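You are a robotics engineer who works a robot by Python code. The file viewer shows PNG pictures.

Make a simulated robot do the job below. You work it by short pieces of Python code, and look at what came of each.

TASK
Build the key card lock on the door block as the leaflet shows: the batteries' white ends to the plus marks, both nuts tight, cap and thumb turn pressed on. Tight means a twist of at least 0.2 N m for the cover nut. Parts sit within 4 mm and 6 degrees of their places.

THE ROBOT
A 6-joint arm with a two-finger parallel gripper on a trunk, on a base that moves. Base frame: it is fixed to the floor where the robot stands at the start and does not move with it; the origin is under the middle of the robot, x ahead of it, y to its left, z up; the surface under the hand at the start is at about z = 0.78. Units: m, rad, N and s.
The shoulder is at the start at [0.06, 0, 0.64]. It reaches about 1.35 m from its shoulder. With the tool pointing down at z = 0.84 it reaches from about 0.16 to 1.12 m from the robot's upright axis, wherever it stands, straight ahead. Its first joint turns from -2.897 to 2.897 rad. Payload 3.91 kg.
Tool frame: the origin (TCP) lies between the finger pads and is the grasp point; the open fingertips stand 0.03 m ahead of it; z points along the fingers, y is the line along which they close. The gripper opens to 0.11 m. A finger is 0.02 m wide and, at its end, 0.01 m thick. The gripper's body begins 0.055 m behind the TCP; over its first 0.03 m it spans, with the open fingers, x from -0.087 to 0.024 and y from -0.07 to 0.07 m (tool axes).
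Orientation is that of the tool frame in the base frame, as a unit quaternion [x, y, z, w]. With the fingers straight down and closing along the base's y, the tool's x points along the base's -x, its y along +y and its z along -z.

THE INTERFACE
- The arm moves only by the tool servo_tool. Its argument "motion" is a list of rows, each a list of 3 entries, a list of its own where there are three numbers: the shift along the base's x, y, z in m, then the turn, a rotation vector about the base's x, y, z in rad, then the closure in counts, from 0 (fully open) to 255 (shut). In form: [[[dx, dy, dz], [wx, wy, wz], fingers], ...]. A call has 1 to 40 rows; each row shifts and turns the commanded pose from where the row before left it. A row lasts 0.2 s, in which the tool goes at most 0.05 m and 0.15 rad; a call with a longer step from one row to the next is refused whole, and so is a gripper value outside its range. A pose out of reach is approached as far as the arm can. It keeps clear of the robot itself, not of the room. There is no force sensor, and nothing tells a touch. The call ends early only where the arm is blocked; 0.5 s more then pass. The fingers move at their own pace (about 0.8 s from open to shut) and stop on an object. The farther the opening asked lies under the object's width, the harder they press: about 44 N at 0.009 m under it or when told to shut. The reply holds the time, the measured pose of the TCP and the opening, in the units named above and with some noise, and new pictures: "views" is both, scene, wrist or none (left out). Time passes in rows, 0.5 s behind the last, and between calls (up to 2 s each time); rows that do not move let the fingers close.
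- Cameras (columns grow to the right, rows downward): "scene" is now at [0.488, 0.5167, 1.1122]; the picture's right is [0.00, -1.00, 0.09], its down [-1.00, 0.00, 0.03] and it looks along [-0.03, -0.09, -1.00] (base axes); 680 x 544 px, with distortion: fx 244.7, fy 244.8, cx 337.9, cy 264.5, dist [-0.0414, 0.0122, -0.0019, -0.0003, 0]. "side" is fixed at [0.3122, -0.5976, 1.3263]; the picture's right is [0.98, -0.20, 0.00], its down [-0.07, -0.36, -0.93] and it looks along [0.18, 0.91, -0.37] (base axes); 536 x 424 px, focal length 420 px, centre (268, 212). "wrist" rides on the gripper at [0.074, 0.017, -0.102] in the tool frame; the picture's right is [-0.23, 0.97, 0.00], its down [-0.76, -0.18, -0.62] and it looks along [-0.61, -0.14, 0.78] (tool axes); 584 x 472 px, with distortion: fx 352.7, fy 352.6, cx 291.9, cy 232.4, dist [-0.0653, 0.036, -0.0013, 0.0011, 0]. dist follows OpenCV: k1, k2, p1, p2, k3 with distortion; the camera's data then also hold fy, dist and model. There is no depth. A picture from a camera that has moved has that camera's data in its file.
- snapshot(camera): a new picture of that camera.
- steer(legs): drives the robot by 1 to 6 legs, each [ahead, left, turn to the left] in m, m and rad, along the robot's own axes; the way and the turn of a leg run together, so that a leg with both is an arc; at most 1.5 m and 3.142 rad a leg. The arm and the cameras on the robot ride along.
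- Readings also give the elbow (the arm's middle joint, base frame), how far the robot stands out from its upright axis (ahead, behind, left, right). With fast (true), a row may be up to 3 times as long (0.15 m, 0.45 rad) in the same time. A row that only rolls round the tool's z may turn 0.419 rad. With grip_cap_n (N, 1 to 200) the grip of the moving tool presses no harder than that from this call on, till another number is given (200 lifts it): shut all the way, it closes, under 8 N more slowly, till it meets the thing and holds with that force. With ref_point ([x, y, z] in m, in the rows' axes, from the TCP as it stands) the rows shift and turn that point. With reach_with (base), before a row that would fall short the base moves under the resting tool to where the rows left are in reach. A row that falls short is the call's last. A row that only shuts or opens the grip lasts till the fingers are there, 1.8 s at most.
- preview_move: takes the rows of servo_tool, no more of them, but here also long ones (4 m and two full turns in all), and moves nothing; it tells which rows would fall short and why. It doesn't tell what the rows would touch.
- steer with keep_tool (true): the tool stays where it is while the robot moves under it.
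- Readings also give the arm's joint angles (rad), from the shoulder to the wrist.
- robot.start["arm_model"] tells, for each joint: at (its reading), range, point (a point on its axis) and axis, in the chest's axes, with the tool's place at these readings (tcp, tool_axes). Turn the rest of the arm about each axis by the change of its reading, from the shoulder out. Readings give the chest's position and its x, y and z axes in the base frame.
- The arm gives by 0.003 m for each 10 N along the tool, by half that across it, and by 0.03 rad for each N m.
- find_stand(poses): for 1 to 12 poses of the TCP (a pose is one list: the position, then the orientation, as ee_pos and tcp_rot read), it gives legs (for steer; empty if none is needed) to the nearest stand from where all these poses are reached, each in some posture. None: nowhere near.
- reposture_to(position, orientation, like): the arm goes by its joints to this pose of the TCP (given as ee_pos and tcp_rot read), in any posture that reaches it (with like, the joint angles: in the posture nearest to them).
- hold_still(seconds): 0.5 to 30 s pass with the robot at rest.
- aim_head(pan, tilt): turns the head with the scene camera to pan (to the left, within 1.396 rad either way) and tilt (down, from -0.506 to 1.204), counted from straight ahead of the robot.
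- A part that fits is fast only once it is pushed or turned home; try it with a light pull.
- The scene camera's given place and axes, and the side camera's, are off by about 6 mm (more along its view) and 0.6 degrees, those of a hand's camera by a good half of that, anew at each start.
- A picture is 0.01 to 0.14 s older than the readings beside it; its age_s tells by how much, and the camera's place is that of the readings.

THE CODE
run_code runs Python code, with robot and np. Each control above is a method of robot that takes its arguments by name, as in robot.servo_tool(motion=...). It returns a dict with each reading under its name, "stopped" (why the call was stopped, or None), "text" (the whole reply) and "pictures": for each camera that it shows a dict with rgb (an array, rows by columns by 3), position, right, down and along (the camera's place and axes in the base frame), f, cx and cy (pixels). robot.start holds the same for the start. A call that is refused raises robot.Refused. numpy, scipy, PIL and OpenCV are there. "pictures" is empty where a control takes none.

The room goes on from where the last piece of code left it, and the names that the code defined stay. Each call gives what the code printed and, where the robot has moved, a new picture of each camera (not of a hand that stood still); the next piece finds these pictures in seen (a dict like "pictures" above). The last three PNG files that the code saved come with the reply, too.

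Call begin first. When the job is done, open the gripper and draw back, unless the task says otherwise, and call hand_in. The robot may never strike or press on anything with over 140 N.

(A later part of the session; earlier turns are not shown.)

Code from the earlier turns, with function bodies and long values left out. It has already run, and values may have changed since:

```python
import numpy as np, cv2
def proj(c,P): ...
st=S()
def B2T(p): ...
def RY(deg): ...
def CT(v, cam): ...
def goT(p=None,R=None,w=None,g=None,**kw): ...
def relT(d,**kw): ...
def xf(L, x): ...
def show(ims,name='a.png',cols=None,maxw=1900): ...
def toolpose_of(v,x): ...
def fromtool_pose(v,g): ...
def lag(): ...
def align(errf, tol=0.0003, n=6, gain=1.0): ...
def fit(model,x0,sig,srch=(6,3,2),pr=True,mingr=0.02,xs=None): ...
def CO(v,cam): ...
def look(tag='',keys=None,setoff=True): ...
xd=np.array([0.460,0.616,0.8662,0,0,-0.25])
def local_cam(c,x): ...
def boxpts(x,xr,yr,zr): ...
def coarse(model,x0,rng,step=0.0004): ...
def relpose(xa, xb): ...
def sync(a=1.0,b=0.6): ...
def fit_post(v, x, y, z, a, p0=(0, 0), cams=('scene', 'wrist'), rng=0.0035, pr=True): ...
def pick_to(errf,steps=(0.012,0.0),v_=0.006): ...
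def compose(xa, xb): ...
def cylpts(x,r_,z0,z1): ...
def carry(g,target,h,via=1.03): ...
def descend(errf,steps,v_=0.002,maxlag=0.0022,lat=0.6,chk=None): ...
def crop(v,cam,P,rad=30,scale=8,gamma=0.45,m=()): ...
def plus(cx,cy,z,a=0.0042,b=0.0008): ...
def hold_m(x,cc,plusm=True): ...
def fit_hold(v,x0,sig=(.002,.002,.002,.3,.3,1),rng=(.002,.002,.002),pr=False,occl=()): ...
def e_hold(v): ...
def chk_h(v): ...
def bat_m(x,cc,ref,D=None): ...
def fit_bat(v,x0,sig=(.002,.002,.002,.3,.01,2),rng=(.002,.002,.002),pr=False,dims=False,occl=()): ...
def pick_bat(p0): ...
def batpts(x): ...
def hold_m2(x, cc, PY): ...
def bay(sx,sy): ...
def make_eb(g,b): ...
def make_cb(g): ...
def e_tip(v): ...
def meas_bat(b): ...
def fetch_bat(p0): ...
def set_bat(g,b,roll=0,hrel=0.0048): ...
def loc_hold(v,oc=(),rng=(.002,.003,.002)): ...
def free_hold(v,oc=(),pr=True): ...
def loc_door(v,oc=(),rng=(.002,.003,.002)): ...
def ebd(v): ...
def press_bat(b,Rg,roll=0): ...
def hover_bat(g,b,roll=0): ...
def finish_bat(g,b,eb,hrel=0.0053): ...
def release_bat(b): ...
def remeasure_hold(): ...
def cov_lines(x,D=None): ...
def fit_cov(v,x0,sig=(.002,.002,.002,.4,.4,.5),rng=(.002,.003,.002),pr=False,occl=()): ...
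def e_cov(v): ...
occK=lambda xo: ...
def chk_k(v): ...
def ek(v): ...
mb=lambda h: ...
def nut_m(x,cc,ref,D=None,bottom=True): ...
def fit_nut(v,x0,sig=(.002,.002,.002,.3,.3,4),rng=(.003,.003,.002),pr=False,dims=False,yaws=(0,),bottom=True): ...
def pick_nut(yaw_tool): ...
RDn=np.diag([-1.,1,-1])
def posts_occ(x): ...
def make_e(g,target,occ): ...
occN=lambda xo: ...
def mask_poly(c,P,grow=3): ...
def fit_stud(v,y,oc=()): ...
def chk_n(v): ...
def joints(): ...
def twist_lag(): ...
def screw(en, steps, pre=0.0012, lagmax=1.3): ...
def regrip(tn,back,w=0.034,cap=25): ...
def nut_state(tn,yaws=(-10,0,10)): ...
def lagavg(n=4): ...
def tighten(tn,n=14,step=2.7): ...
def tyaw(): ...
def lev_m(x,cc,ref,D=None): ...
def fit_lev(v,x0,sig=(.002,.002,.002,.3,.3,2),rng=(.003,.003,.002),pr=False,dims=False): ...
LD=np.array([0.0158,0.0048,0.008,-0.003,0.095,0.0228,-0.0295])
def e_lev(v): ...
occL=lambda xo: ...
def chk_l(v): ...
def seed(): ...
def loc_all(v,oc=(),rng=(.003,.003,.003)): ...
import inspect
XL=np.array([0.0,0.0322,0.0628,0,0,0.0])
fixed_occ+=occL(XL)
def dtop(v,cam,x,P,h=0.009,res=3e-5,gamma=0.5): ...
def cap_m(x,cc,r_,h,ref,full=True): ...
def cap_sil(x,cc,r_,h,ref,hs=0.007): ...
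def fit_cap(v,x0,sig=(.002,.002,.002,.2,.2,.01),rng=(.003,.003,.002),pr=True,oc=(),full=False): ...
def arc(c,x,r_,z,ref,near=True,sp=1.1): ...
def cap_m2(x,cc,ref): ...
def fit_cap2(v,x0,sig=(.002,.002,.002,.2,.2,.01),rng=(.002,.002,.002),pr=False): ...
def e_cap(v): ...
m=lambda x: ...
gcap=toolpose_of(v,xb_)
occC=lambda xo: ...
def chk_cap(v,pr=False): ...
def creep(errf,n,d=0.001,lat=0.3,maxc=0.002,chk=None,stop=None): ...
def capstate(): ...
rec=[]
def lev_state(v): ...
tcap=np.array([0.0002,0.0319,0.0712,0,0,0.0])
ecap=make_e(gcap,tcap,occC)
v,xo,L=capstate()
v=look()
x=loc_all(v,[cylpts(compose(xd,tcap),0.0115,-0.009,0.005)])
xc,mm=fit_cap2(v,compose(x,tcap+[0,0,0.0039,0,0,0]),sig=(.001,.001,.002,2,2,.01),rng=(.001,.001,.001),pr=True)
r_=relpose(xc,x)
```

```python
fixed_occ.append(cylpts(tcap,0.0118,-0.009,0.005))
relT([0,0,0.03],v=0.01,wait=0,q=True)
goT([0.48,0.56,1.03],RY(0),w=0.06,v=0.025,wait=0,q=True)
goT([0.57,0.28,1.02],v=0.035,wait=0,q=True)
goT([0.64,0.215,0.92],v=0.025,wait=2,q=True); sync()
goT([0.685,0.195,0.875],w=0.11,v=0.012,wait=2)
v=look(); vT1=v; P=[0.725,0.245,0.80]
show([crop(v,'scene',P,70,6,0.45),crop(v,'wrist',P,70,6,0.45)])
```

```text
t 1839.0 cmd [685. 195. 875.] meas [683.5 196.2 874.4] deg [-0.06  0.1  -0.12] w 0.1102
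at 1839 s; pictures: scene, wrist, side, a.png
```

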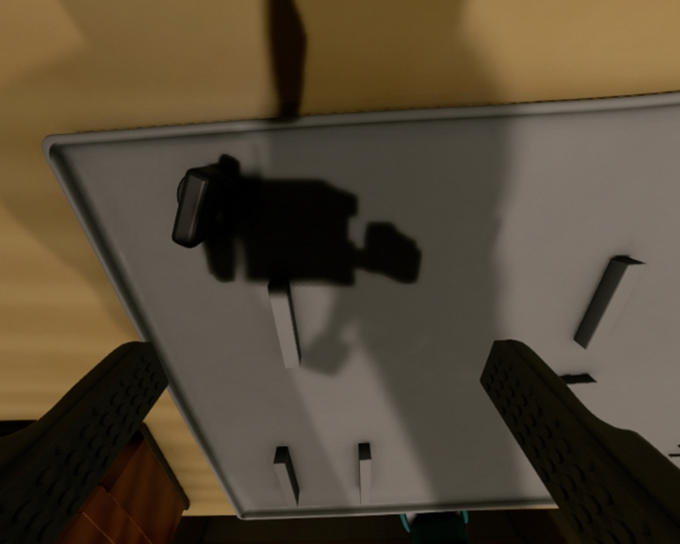

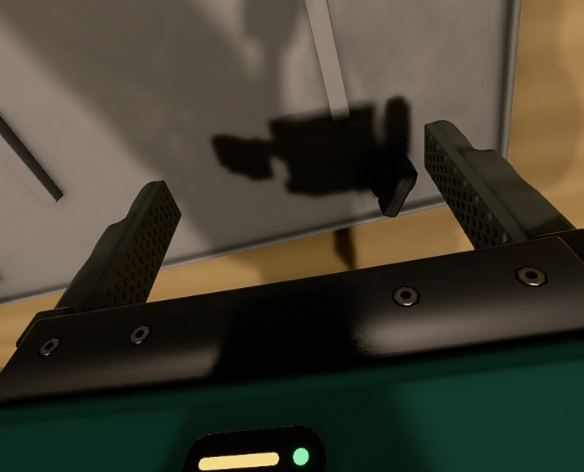

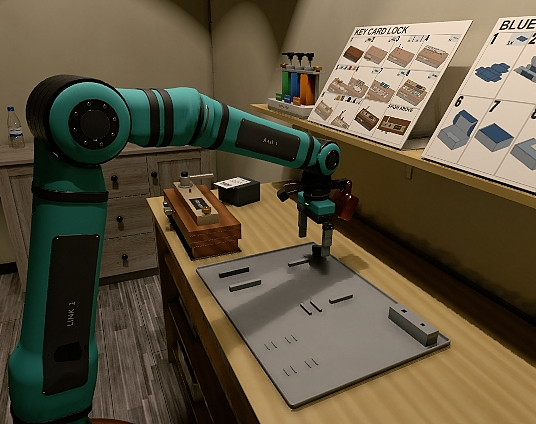

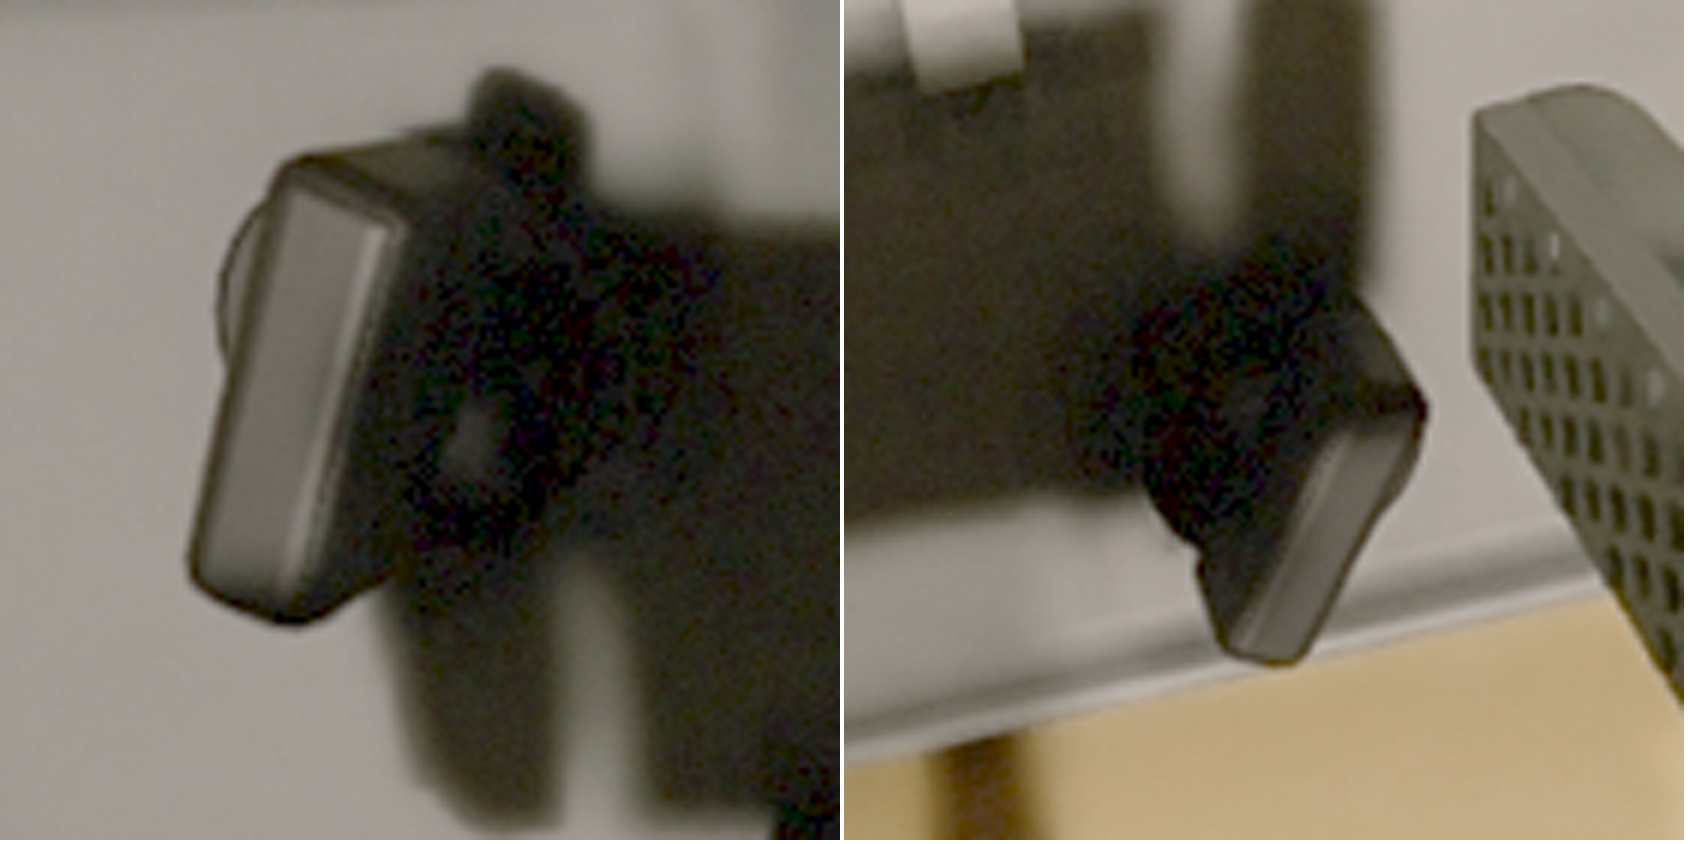

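```python
goT([0.70,0.165,0.875],w=0.02,v=0.012,wait=2,q=True); vT2=look()
goT([0.69,0.30,0.88],w=0.02,v=0.02,wait=3,q=True); vT3=look()
P=[0.728,0.247,0.80]
show([crop(vT2,'scene',P,55,5,0.45),crop(vT2,'wrist',P,50,5,0.45),crop(vT3,'scene',P,55,5,0.45),crop(vT3,'wrist',P,40,5,0.45)])
```

```text
at 1844 s; pictures: scene, wrist, side, a.png
```

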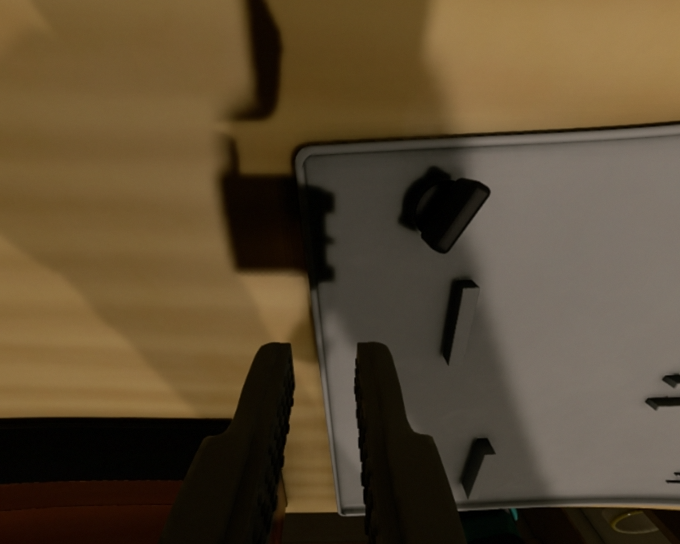

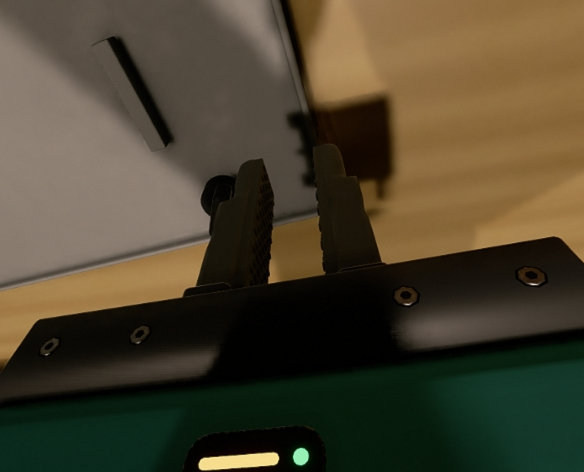

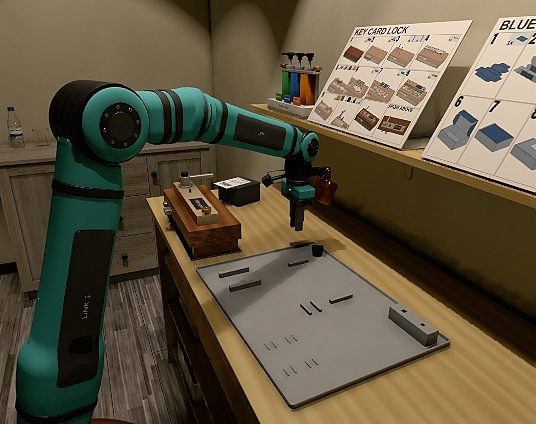

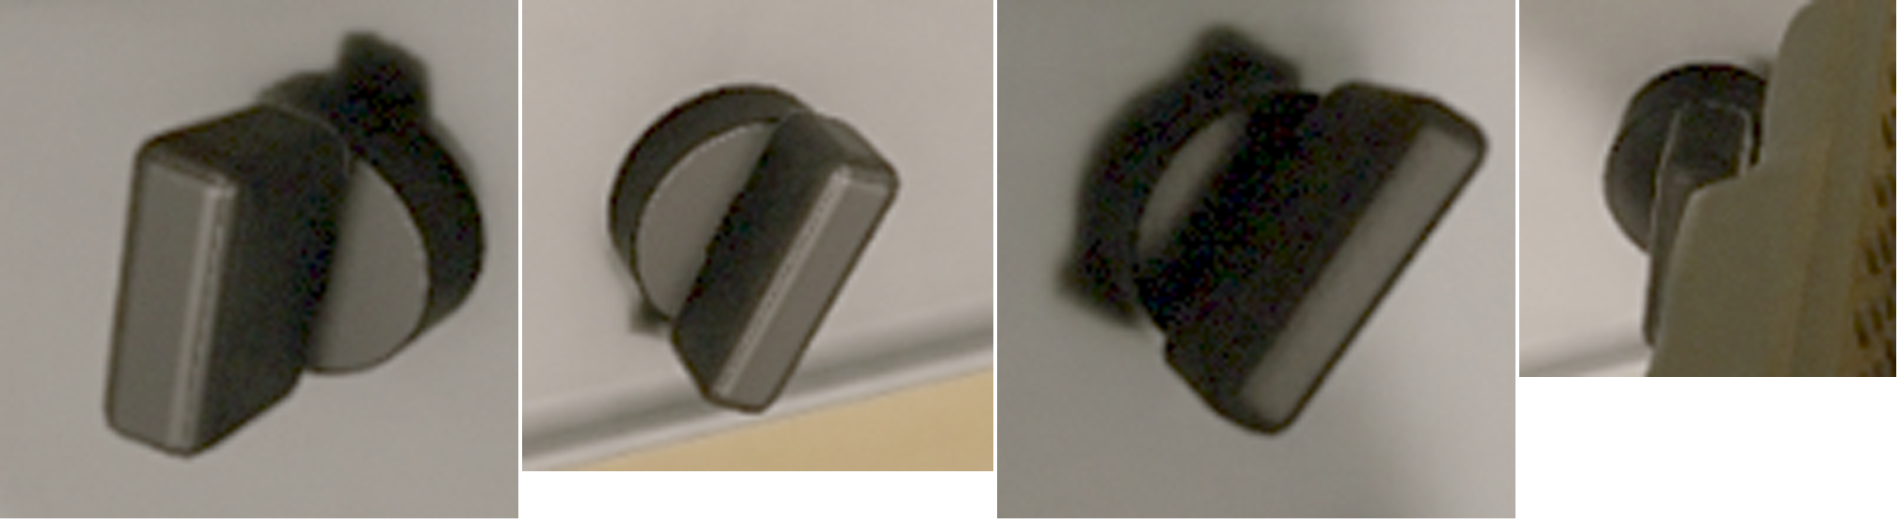

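```python
def tt_m(x,cc,ref,D=None,held=False):
    rb,hb,hl,hw,H=TD if D is None else D; rho=0.0015; out=[]
    for c in cc:
        C=local_cam(c,ref)
        def sil(A,B,o):
            A=np.array(A,float);B=np.array(B,float); n=np.cross(B-A,C-(A+B)/2); n/=np.linalg.norm(n); n*=np.sign(n@o); out.append((c,xf([A+rho*n,B+rho*n],x)))
        a,b,zt=hl-rho,hw-rho,H-rho
        for s in (1,-1):
            if C[1]*s<hw: sil([-a+.001,s*b,zt],[a-.001,s*b,zt],[0,s,.5])
            if C[0]*s<hl: sil([s*a,-b,zt],[s*a,b,zt],[s,0,.5])
            for t in (1,-1):
                if (C[0]*s>hl)!=(C[1]*t>hw): sil([s*a,t*b,hb+.003],[s*a,t*b,zt-.001],[s,t,0])
        th=np.arctan2(C[1],C[0]); t=th+np.linspace(-1.3,1.3,16); out.append((c,xf(np.c_[rb*np.cos(t),rb*np.sin(t),0*t],x)))
        if not held:
            for s in (1,-1):
                if C[1]*s>-0.004: t=s*np.linspace(0.6,np.pi-0.6,14); out.append((c,xf(np.c_[rb*np.cos(t),rb*np.sin(t),hb+0*t],x)))
    return out
# seed by hand: top centre of the ridge in two views
def unc(v,cam,P,rad,sc,uv): 
    c0=proj(CT(v,cam),np.array([P]))[0]; return np.array([int(max(0,c0[0]-rad)),int(max(0,c0[1]-rad))])+np.array(uv)/sc
k=1907/ (550+500+550+400+12)
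pts=[(CT(vT2,'scene'),unc(vT2,'scene',P,55,5*k,(165,300))),(CT(vT2,'wrist'),unc(vT2,'wrist',P,50,5*k,(808-522,288))),(CT(vT3,'scene'),unc(vT3,'scene',P,55,5*k,(1362-997,270)))]
from scipy.optimize import least_squares
r=least_squares(lambda X:np.concatenate([proj(c,X[None])[0]-uv for c,uv in pts]),np.array([0.728,0.247,0.81])); print(r.x,r.fun)
TD=np.array([0.014,0.009,0.016,0.004,r.x[2]-0.785]); x0=np.r_[r.x[:2],0.785,0,0,-23]
cc=[CO(vT2,'scene'),CO(vT2,'wrist'),CO(vT3,'scene')]
m=lambda x:tt_m(x[:6],cc,x0,x[6:])
x=fit(m,np.r_[x0,TD],[.002,.002,.002,.1,.1,5,.002,.002,.002,.001,.003],srch=(6,5,4,3,2,2)); mm=m(x)
show([crop(vv,cam,P,55,5,0.45,[a for a in mm if a[0] is c]) for (vv,cam),c in zip(((vT2,'scene'),(vT2,'wrist'),(vT3,'scene')),cc)])
```

```text
[0.7296 0.2452 0.8142] [-0.2854 -0.0306 -3.6068  4.5188 -3.3527  2.7056]
fit n 412 med px 0.36 inl 0.7 x [  0.7288   0.2455   0.7853  -0.0365   0.0038 -24.7005   0.0133   0.012    0.0145   0.0047   0.029 ]
at 1844 s; pictures: a.png
```

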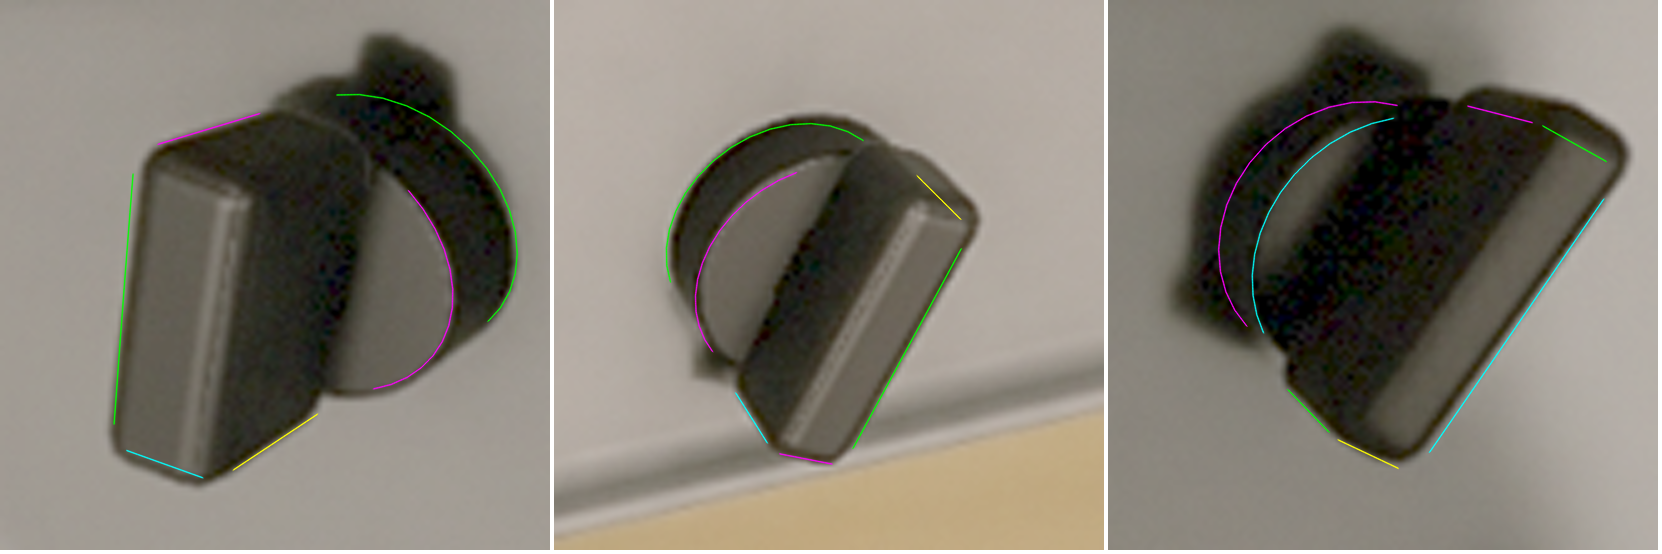

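```python
print(B2T(vT2['mp'])-B2T(vT2['p']),B2T(vT3['mp'])-B2T(vT3['p']))
d0=(B2T(vT2['mp'])-B2T(vT2['p']))-(B2T(vT3['mp'])-B2T(vT3['p']))
m=lambda x:tt_m(x[:6],cc[:2],x0,x[6:11])+tt_m(x[:6]+np.r_[x[11:14],0,0,0],cc[2:],x0,x[6:11])
xx=np.r_[0.7288,0.2455,0.785,0,0,-24,0.014,0.012,0.0155,0.004,0.029,d0]
xx=coarse(m,xx,(.002,.002,.002),0.0005)
x=fit(m,xx,[.002,.002,.002,.1,.1,5,.002,.002,.002,.001,.003,.001,.001,.001],srch=(6,5,4,3,2,2)); mm=m(x)
show([crop(vv,cam,P,55,5,0.45,[a for a in mm if a[0] is c]) for (vv,cam),c in zip(((vT2,'scene'),(vT2,'wrist'),(vT3,'scene')),cc)])
```

```text
[ 0.0008 -0.0004  0.0007] [-0.0021  0.0009 -0.0001]
fit n 401 med px 0.17 inl 0.87 x [  0.7282   0.2463   0.7855  -0.0238   0.0319 -26.8256   0.0138   0.0119   0.0156   0.0043   0.0287   0.0015  -0.0014   0.0003]
at 1844 s; pictures: a.png
```

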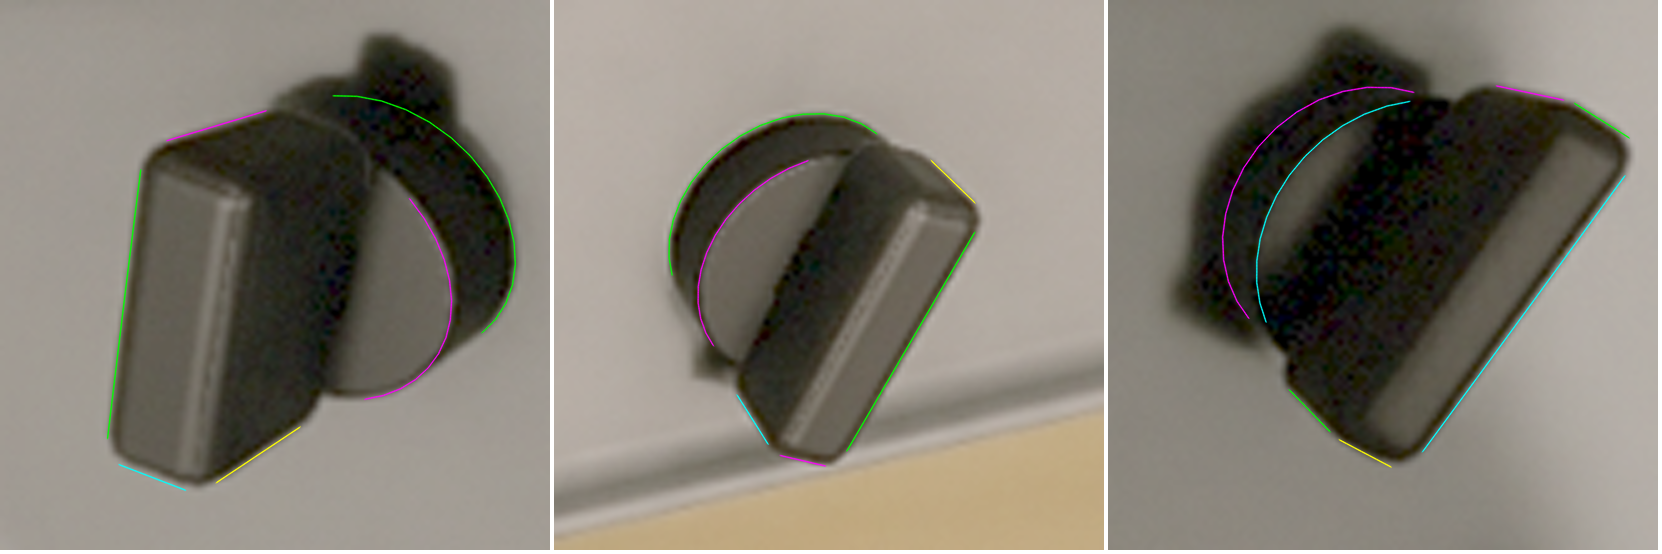

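```python
src=inspect.getsource(tt_m).replace('rho=0.0015','rho=0.0022'); exec(src)
x=fit(m,x,[.002,.002,.002,.1,.1,5,.002,.002,.002,.001,.003,.001,.001,.001],srch=(3,2,2)); TD=x[6:11].copy(); st.xt=x[:6].copy()
def fit_tt(v,x0,sig=(.002,.002,.002,.2,.2,3),rng=(.002,.002,.002),pr=False,held=False,dims=False):
    cc=[CO(v,cam) for cam in ('scene','wrist')]; m=lambda x:tt_m(x[:6],cc,x0,x[6:] if dims else None,held)
    x=coarse(m,np.r_[x0,TD if dims else []],rng,0.0005); x=fit(m,x,list(sig)+([.0005]*5 if dims else []),srch=(3,2,2),pr=pr); return x,m(x)
goT([0.70,0.246,0.875],RY(st.xt[5]),w=0.04,v=0.012,wait=1,q=True); sync()
goT([0.728,0.246,0.855],v=0.008,wait=2); print(joints())
v=look(); x,mm=fit_tt(v,st.xt,rng=(.003,.003,.002),pr=True); st.xt=x; print(tyaw())
show([crop(v,'scene',x[:3]+[0,0,.015],70,6,0.4,mm),crop(v,'wrist',x[:3]+[0,0,.015],70,6,0.4,mm)])
```

```text
fit n 390 med px 0.16 inl 0.88 x [  0.7282   0.2463   0.7855  -0.0321   0.058  -26.8507   0.0138   0.0119   0.0158   0.0046   0.0288   0.0014  -0.0016   0.    ]
t 1847.3 cmd [728. 246. 855.] meas [728.5 245.  852.8] deg [-0.   -0.    0.22] w 0.0396
[-33.1  13.4   0.   96.6   0.1  69.7  47.6]
fit n 264 med px 0.33 inl 0.72 x [  0.7281   0.2466   0.7868   0.0164   0.1141 -25.1809]
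-26.694938008559713
at 1848 s; pictures: scene, wrist, side, a.png
```

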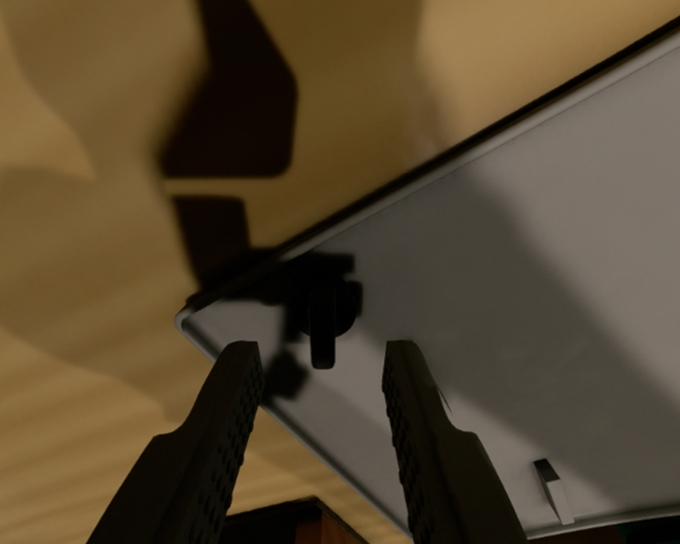

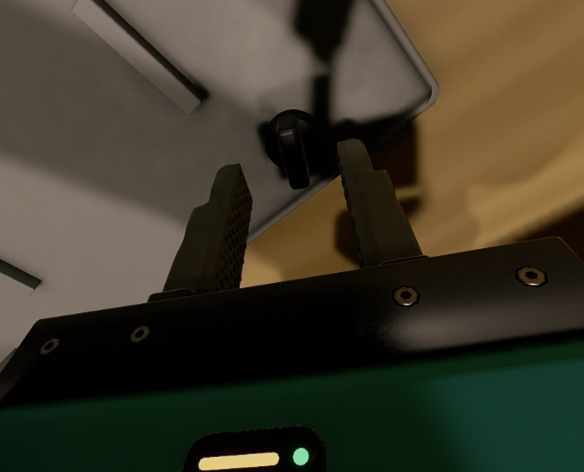

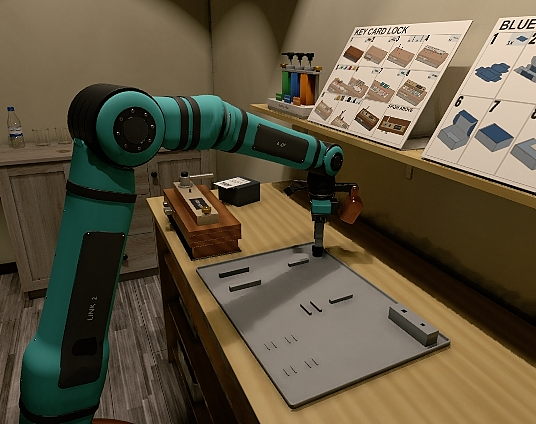

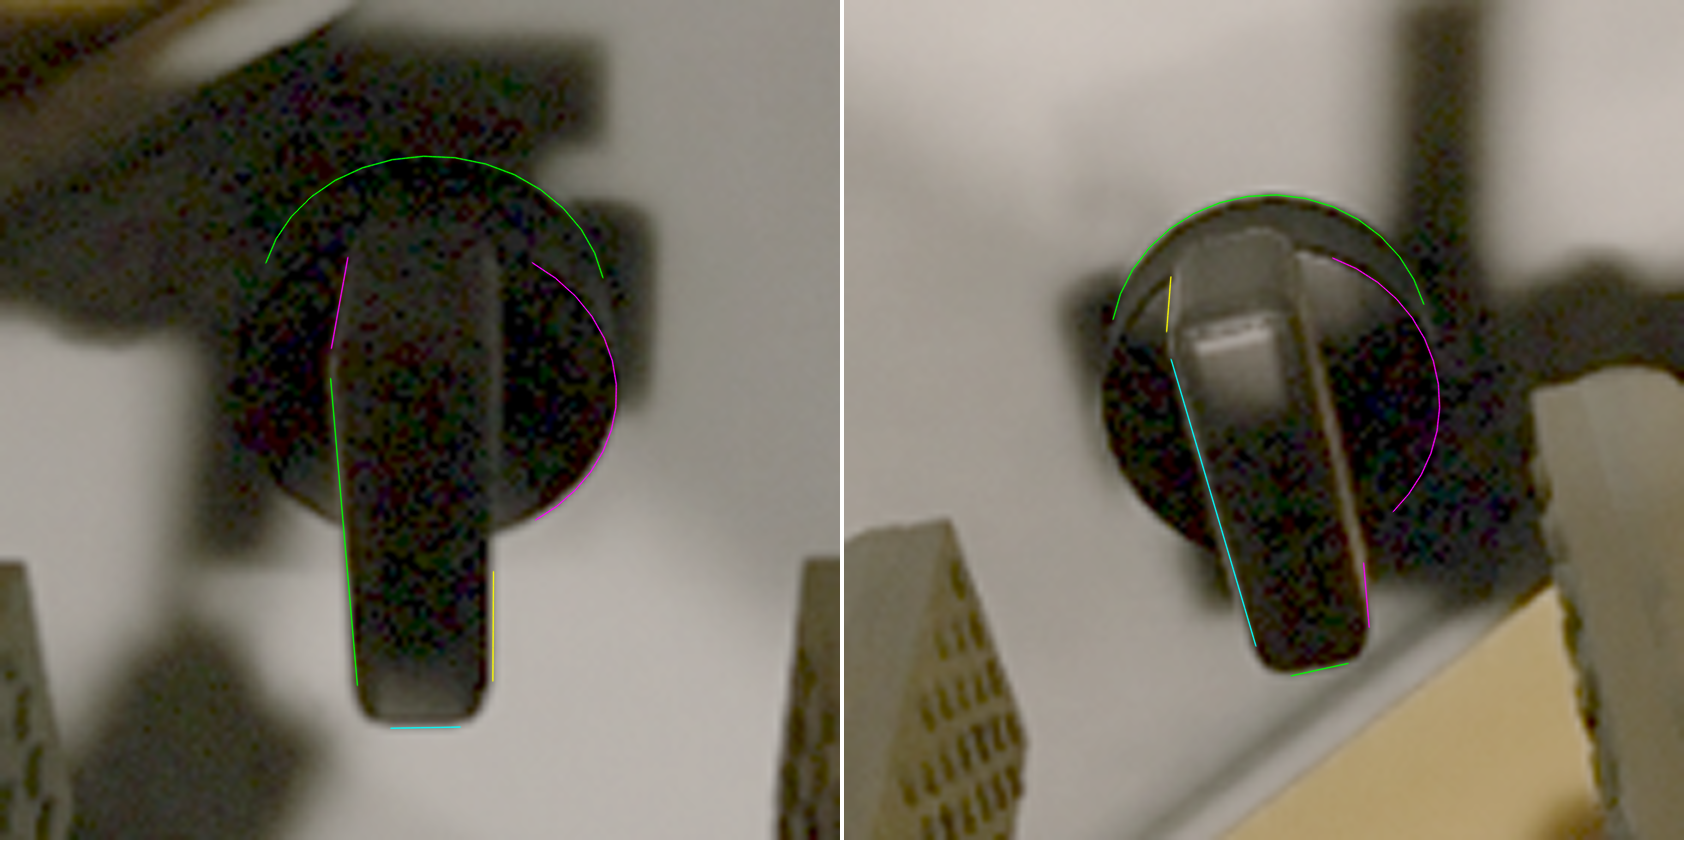

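```python
def tt_m(x,cc,ref,D=None,held=False):
    rb,hb,hl,hw,H=TD if D is None else D; rho=0.002; out=[]
    for c in cc:
        C=local_cam(c,ref)
        def sil(A,B,o):
            A=np.array(A,float);B=np.array(B,float); n=np.cross(B-A,C-(A+B)/2); n/=np.linalg.norm(n); n*=np.sign(n@o); out.append((c,xf([A+rho*n,B+rho*n],x)))
        a,b,zt=hl-rho,hw-rho,H-rho
        for s in (1,-1):
            if C[1]*s<0.016 and not held: sil([-a+.001,s*b,zt],[a-.001,s*b,zt],[0,s,.3])
            if C[0]*s<hl: sil([s*a,-b,zt],[s*a,b,zt],[s,0,.5])
            for t in (1,-1):
                if abs(C[1])>0.02 and (C[0]*s>hl)!=(C[1]*t>hw): sil([s*a,t*b,hb+.003],[s*a,t*b,zt-.001],[s,t,0])
        th=np.arctan2(C[1],C[0]); t=th+np.linspace(-1,1,16)*(0.9 if held else 1.3); out.append((c,xf(np.c_[rb*np.cos(t),rb*np.sin(t),0*t],x)))
        if not held:
            for s in (1,-1):
                if C[1]*s>-0.02: t=s*np.linspace(0.6,np.pi-0.6,14); out.append((c,xf(np.c_[rb*np.cos(t),rb*np.sin(t),hb+0*t],x)))
    return out
vT4=v; x0=st.xt.copy(); cc=[CO(vT2,'scene'),CO(vT2,'wrist'),CO(v,'scene'),CO(v,'wrist')]
m=lambda x:tt_m(x[:6]+np.r_[x[11:14],0,0,0],cc[:2],x0,x[6:11])+tt_m(x[:6],cc[2:],x0,x[6:11])
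x=fit(m,np.r_[x0[:5],-26.5,0.0138,0.012,0.0155,0.0041,0.0285,0,-0.0003,-0.0013],[.002,.002,.002,.1,.1,5,.001,.002,.002,.001,.002,.001,.001,.001],srch=(3,3,2,2)); mm=m(x); TD=x[6:11].copy(); st.xt=x[:6].copy()
show([crop(vv,cam,st.xt[:3]+[0,0,0.015],55,4.2,0.45,[a for a in mm if a[0] is c]) for (vv,cam),c in zip(((vT2,'scene'),(vT2,'wrist'),(v,'scene'),(v,'wrist')),cc)])
```

```text
fit n 529 med px 0.27 inl 0.85 x [  0.7281   0.2466   0.7869   0.1611   0.0798 -27.0116   0.0139   0.0117   0.0156   0.0047   0.0286   0.0001  -0.0002  -0.0014]
at 1848 s; pictures: a.png
```

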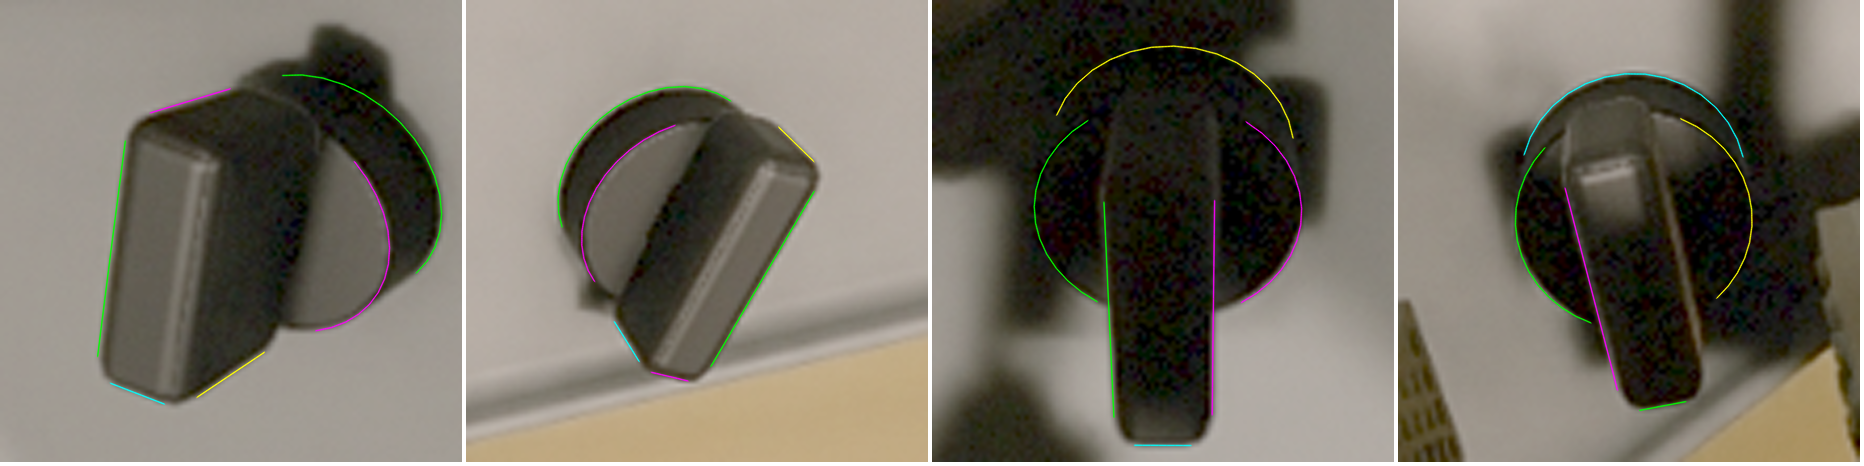

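```python
def e_tt(v):
    x,mm=fit_tt(v,np.r_[st.xt[:3],0,0,-27.0],sig=(.002,.002,.002,.2,.2,1),pr=True); st.xt=x; v['mm']=mm
    return x[:3]+[0,0,0.0293+0.0138]-B2T(v['p'])
goT(w=0.034,wait=1,q=True)
v,e=pick_to(e_tt,(0.012,0.003,0.0),v_=0.004)
g0=toolpose_of(v,st.xt); print(g0[0]*1e3)
assert max(abs(e))<0.0015
goT(w=0.014,wait=2,grip_cap_n=10,q=True)
goT(g=255,wait=5,grip_cap_n=10); goT(g=255,wait=3,grip_cap_n=200)
relT([0,0,0.012],v=0.004,wait=1,q=True); relT([-0.07,0,0.025],v=0.012,wait=1)
goT([0.58,0.14,1.0],RY(0),v=0.025,wait=3)
v=look(); x0=fromtool_pose(v,(g0[0]*[1,0,1],RDn)); x,mm=fit_tt(v,x0,sig=(.002,.001,.002,1,2,1),pr=True,held=True); q=relpose(x,x0); print(np.round(q[:3]*1e3,2),np.round(q[3:],1))
show([crop(v,'scene',x[:3]+[0,0,.015],80,5.5,0.4,mm),crop(v,'wrist',x[:3]+[0,0,.015],70,6,0.4,mm)])
```

```text
fit n 303 med px 0.33 inl 0.77 x [  0.7277   0.2467   0.7871   0.1658   0.0475 -25.7857]
   err [ -0.3   0.7 -24.8]
fit n 306 med px 0.34 inl 0.76 x [  0.7279   0.2469   0.7867   0.0665   0.0547 -25.4544]
   err [  0.2   0.2 -12.5]
fit n 306 med px 0.39 inl 0.72 x [  0.7276   0.2473   0.7869   0.2469   0.023  -25.7979]
   err [-0.4  0.4 -2.7]
fit n 308 med px 0.37 inl 0.73 x [  0.7271   0.2467   0.7868   0.2398   0.0715 -25.7401]
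   err [-0.4 -0.6 -0.2]
[ 0.0309 -0.6683 43.2679]
t 1856.9 cmd [727.6 247.3 830. ] meas [727.8 247.  829.2] deg [-0.15 -0.07  0.1 ] w 0.009
t 1857.8 cmd [727.6 247.3 830. ] meas [727.8 247.  829.2] deg [-0.15 -0.07  0.1 ] w 0.009
t 1861.0 cmd [657.6 247.3 867. ] meas [657.2 247.  866.2] deg [-0.15 -0.07  0.1 ] w 0.009
t 1863.3 cmd [ 580.  140. 1000.] meas [580.3 138.7 997.5] deg [-0.13 -0.1   0.06] w 0.009
fit n 68 med px 0.12 inl 1.0 x [ 0.5801  0.1398  0.9566  0.3289 -0.5185  0.164 ]
[ 0.08 -0.07 -0.08] [ 0.5 -0.4  0.1]
at 1864 s; pictures: scene, wrist, side, a.png
```

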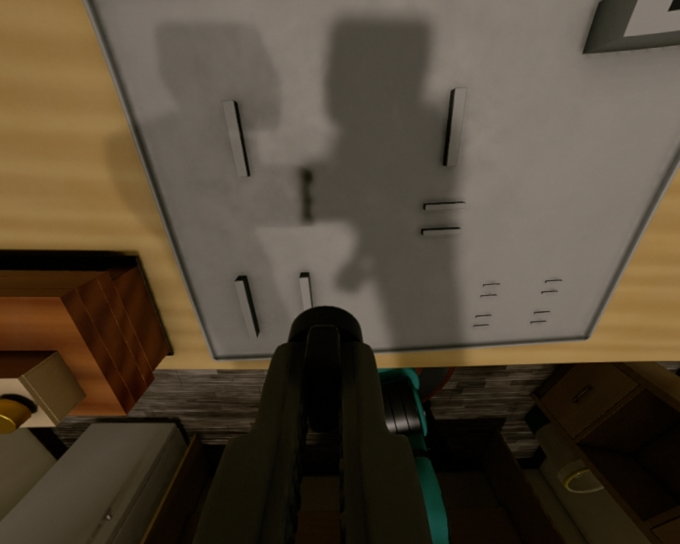

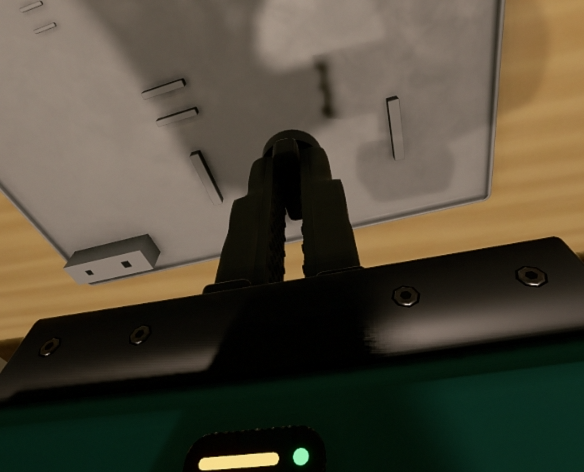

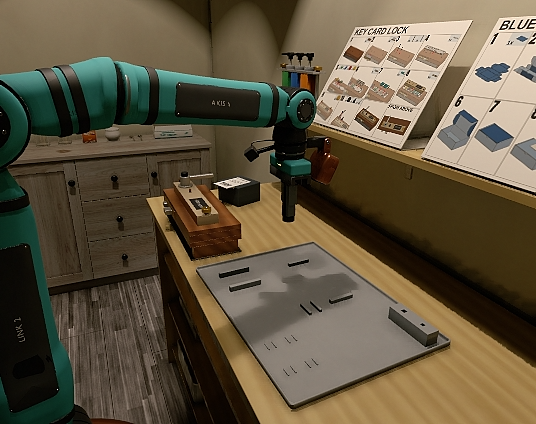

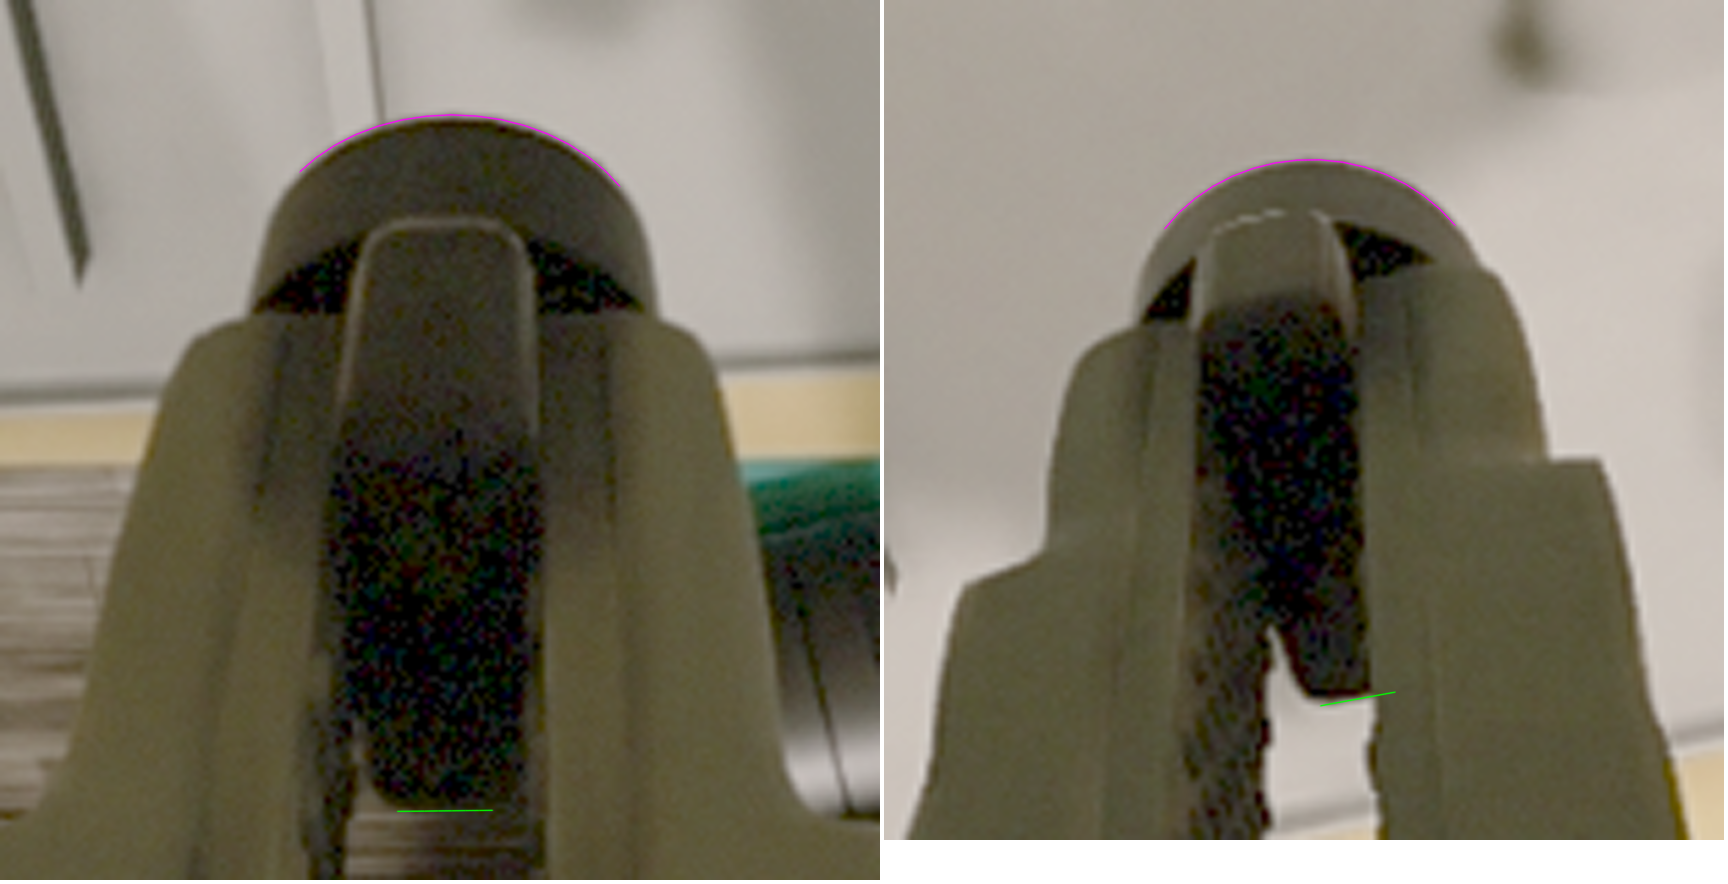

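```python
gtt=(toolpose_of(v,x)[0],RDn); print(gtt[0]*1e3)
ttt=np.array([0.0002,-0.0322,0.041,0,0,-0.5])
occT=lambda xo:[cylpts(xo,0.0145,0,0.0125),boxpts(xo,(-.016,.016),(-.005,.005),(0.012,.029))]
ett=make_e(gtt,ttt,occT)
def chk_tt(v,pr=False):
    x0=fromtool_pose(v,gtt); x,mm=fit_tt(v,x0,sig=(.0005,.0003,.002,.5,2,.3),rng=(0,0,0.001),held=True); q=relpose(x,x0); v['mh']=mm; v['qh']=q
    bad=abs(q[2])>0.001 or max(abs(q[3:5]))>3
    if bad or pr: print('      in hand',np.round(q[:3]*1e3,1),np.round(q[3:],1),np.round(fit.q,2))
    return not bad
carry(gtt,ttt,0.016,via=1.04)
v=look(); e=ett(v); print(np.round(e*1e3,2),v['fq'],np.round(v['rel'][3:],2)); chk_tt(v,True)
ims=[]
for cam in ('scene','wrist'):
    im,Q=dtop(v,cam,v['xd'],[0,-0.032,0.040],0.010,3e-5); ims.append(im)
print(Q*1e3); show(ims); r2,m2=fit_post(v,v['xd'],-0.032,0.041,0.003)
```

```text
[-0.0478 -0.0686 43.3512]
t 1869.5 cmd [460.  583.9 966.6] meas [460.7 584.7 966.6] deg [-0.01 -0.11 -0.11] w 0.009
[  0.43   0.39 -12.87] (925, np.float64(0.1203103996323932), np.float64(0.9945945945945946)) [-0.27 -0.06 -0.07]
      in hand [-0.1 -0.1  0.3] [ 0.1  0.  -0. ] [68.    0.19  1.  ]
[460.3812 584.3892 909.3276]
post top [-2.27 -1.17 41.81] [ 0.5 -0.1 -0.4] [91.    0.55  0.63]
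at 1870 s; pictures: scene, wrist, side, a.png
```

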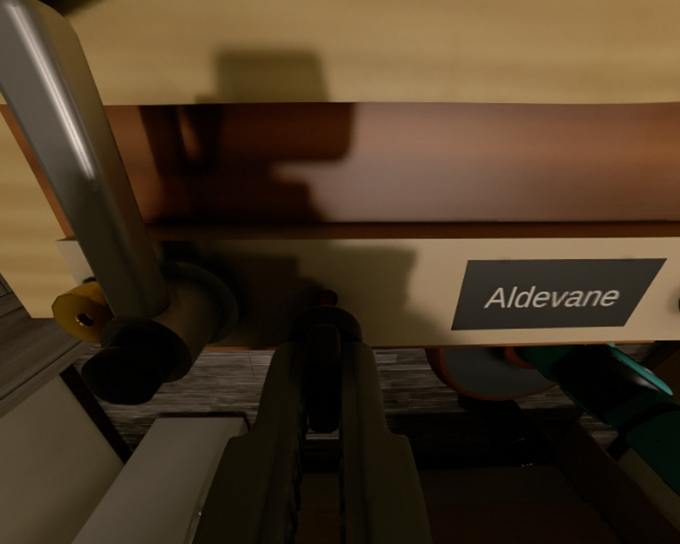

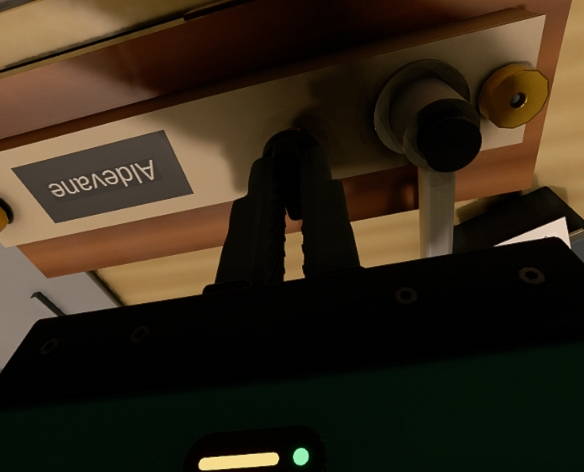

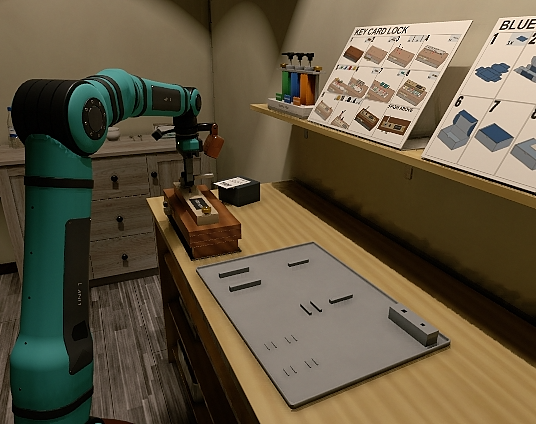

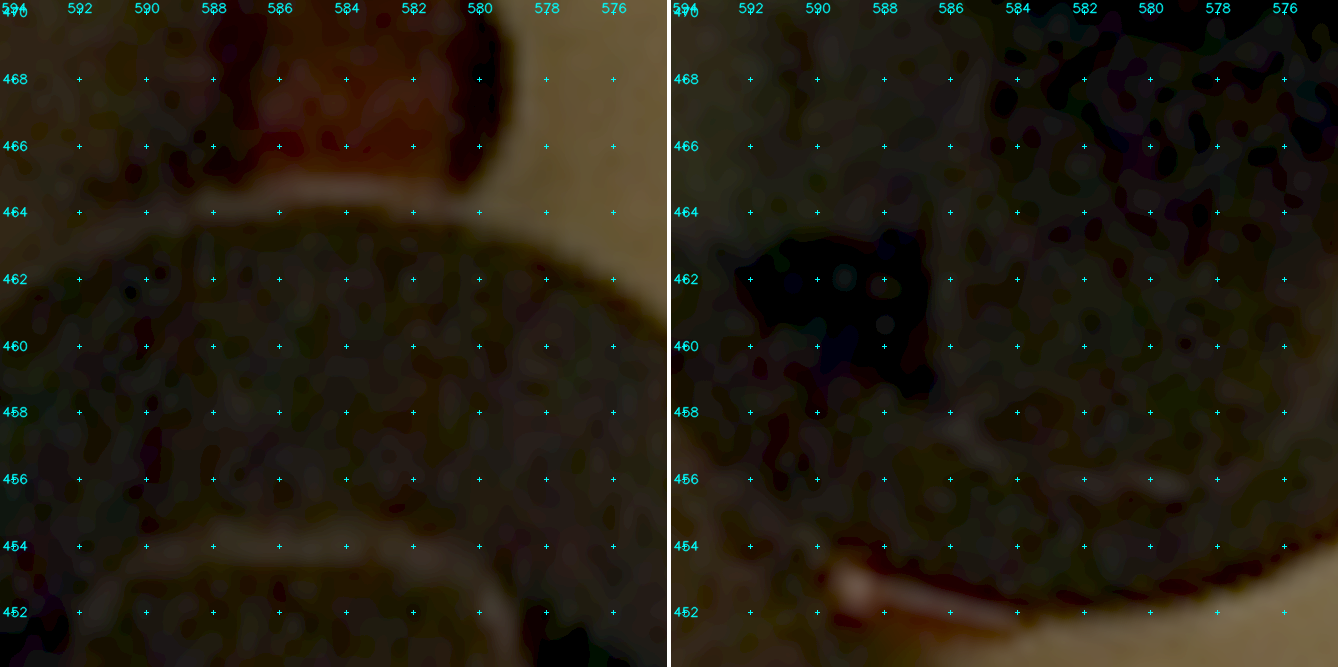

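```python
v,e,ok=descend(ett,[0.006,0.0042],chk=chk_tt,lat=0.5); assert ok
v,e,ok=align(ett,0.0003,6,0.6); print(ok,lag(),v['fq']); assert max(abs(e[:2]))<0.0006
v,e,c=creep(ett,14,chk=chk_tt,maxc=0.0022,stop=0.0118)
P=fromtool_pose(v,gtt)[:3]
show([crop(v,'scene',P,70,6,0.4),crop(v,'wrist',P,70,6,0.4)])
```

```text
down 6.0: err mm [ 0.01  0.15 -6.86] lag -0.1 w 0.009
   down 4.2: err mm [-0.1   0.84 -3.73] lag 1.0 w 0.009
   err mm [-0.08  0.81 -3.76]
   err mm [ 0.49 -0.53 -3.75]
   err mm [ 0.49 -0.51 -3.79]
   err mm [ 0.49 -0.51 -3.79]
   err mm [ 0.38  0.79 -3.26]
   err mm [ 0.25  0.06 -3.69]
True [-0.0012  0.0013 -0.0004] (845, np.float64(0.12112161141735199), np.float64(0.9952662721893492))
  err [-1.07 -0.5  -2.37] compress -0.4 lag [-0.1  2.1 -0.3] hand 0.4 [ 0.1 -1.1]
  err [-0.26 -1.05 -1.28] compress -0.4 lag [ 1.6  1.3 -1.3] hand 0.2 [ 0.1 -2.7]
  err [-0.37  0.26 -0.64] compress -0.1 lag [0.3 0.6 0.4] hand 0.5 [ 0.1 -0.6]
  err [-0.48  0.41  0.98] compress -0.7 lag [-0.2  0.6  0.4] hand -0.1 [-0.1  2.4]
  err [-0.59 -0.32  1.56] compress -0.3 lag [0.6 2.1 0. ] hand -0.3 [-0.1  2.2]
  err [-0.05  0.14  2.53] compress -0.3 lag [1.1 1.3 0.3] hand -0.1 [-0.1  2.7]
  err [0.85 0.38 3.07] compress 0.2 lag [-0.5  0.4  0. ] hand -0.5 [-0.1  0.7]
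  err [-0.23  0.1   4.22] compress 0.0 lag [-1.   0.4 -0.7] hand 0.3 [ 0.1 -1.8]
  err [-0.34 -0.65  5.76] compress -0.5 lag [-0.4  1.6 -1.3] hand 0.3 [ 0.1 -1.5]
  err [-0.57 -0.14  5.84] compress 0.4 lag [-0.   1.3 -0.3] hand 0.3 [ 0.1 -1. ]
  err [ 0.15 -0.7   7.89] compress -0.6 lag [ 0.2  3.5 -0.5] hand 0.2 [ 0.2 -1.5]
  err [ 0.03 -0.42  8.4 ] compress -0.1 lag [0.2 3.5 0. ] hand 0.1 [ 0.1 -0.6]
  err [-0.15  0.04  9.48] compress -0.2 lag [1.8 1.6 0.5] hand 0.0 [0.1 0.3]
  err [-0.28  0.31 10.02] compress 0.2 lag [2.  1.3 1. ] hand 0.1 [0.1 0.5]
at 1895 s; pictures: scene, wrist, side, a.png
```

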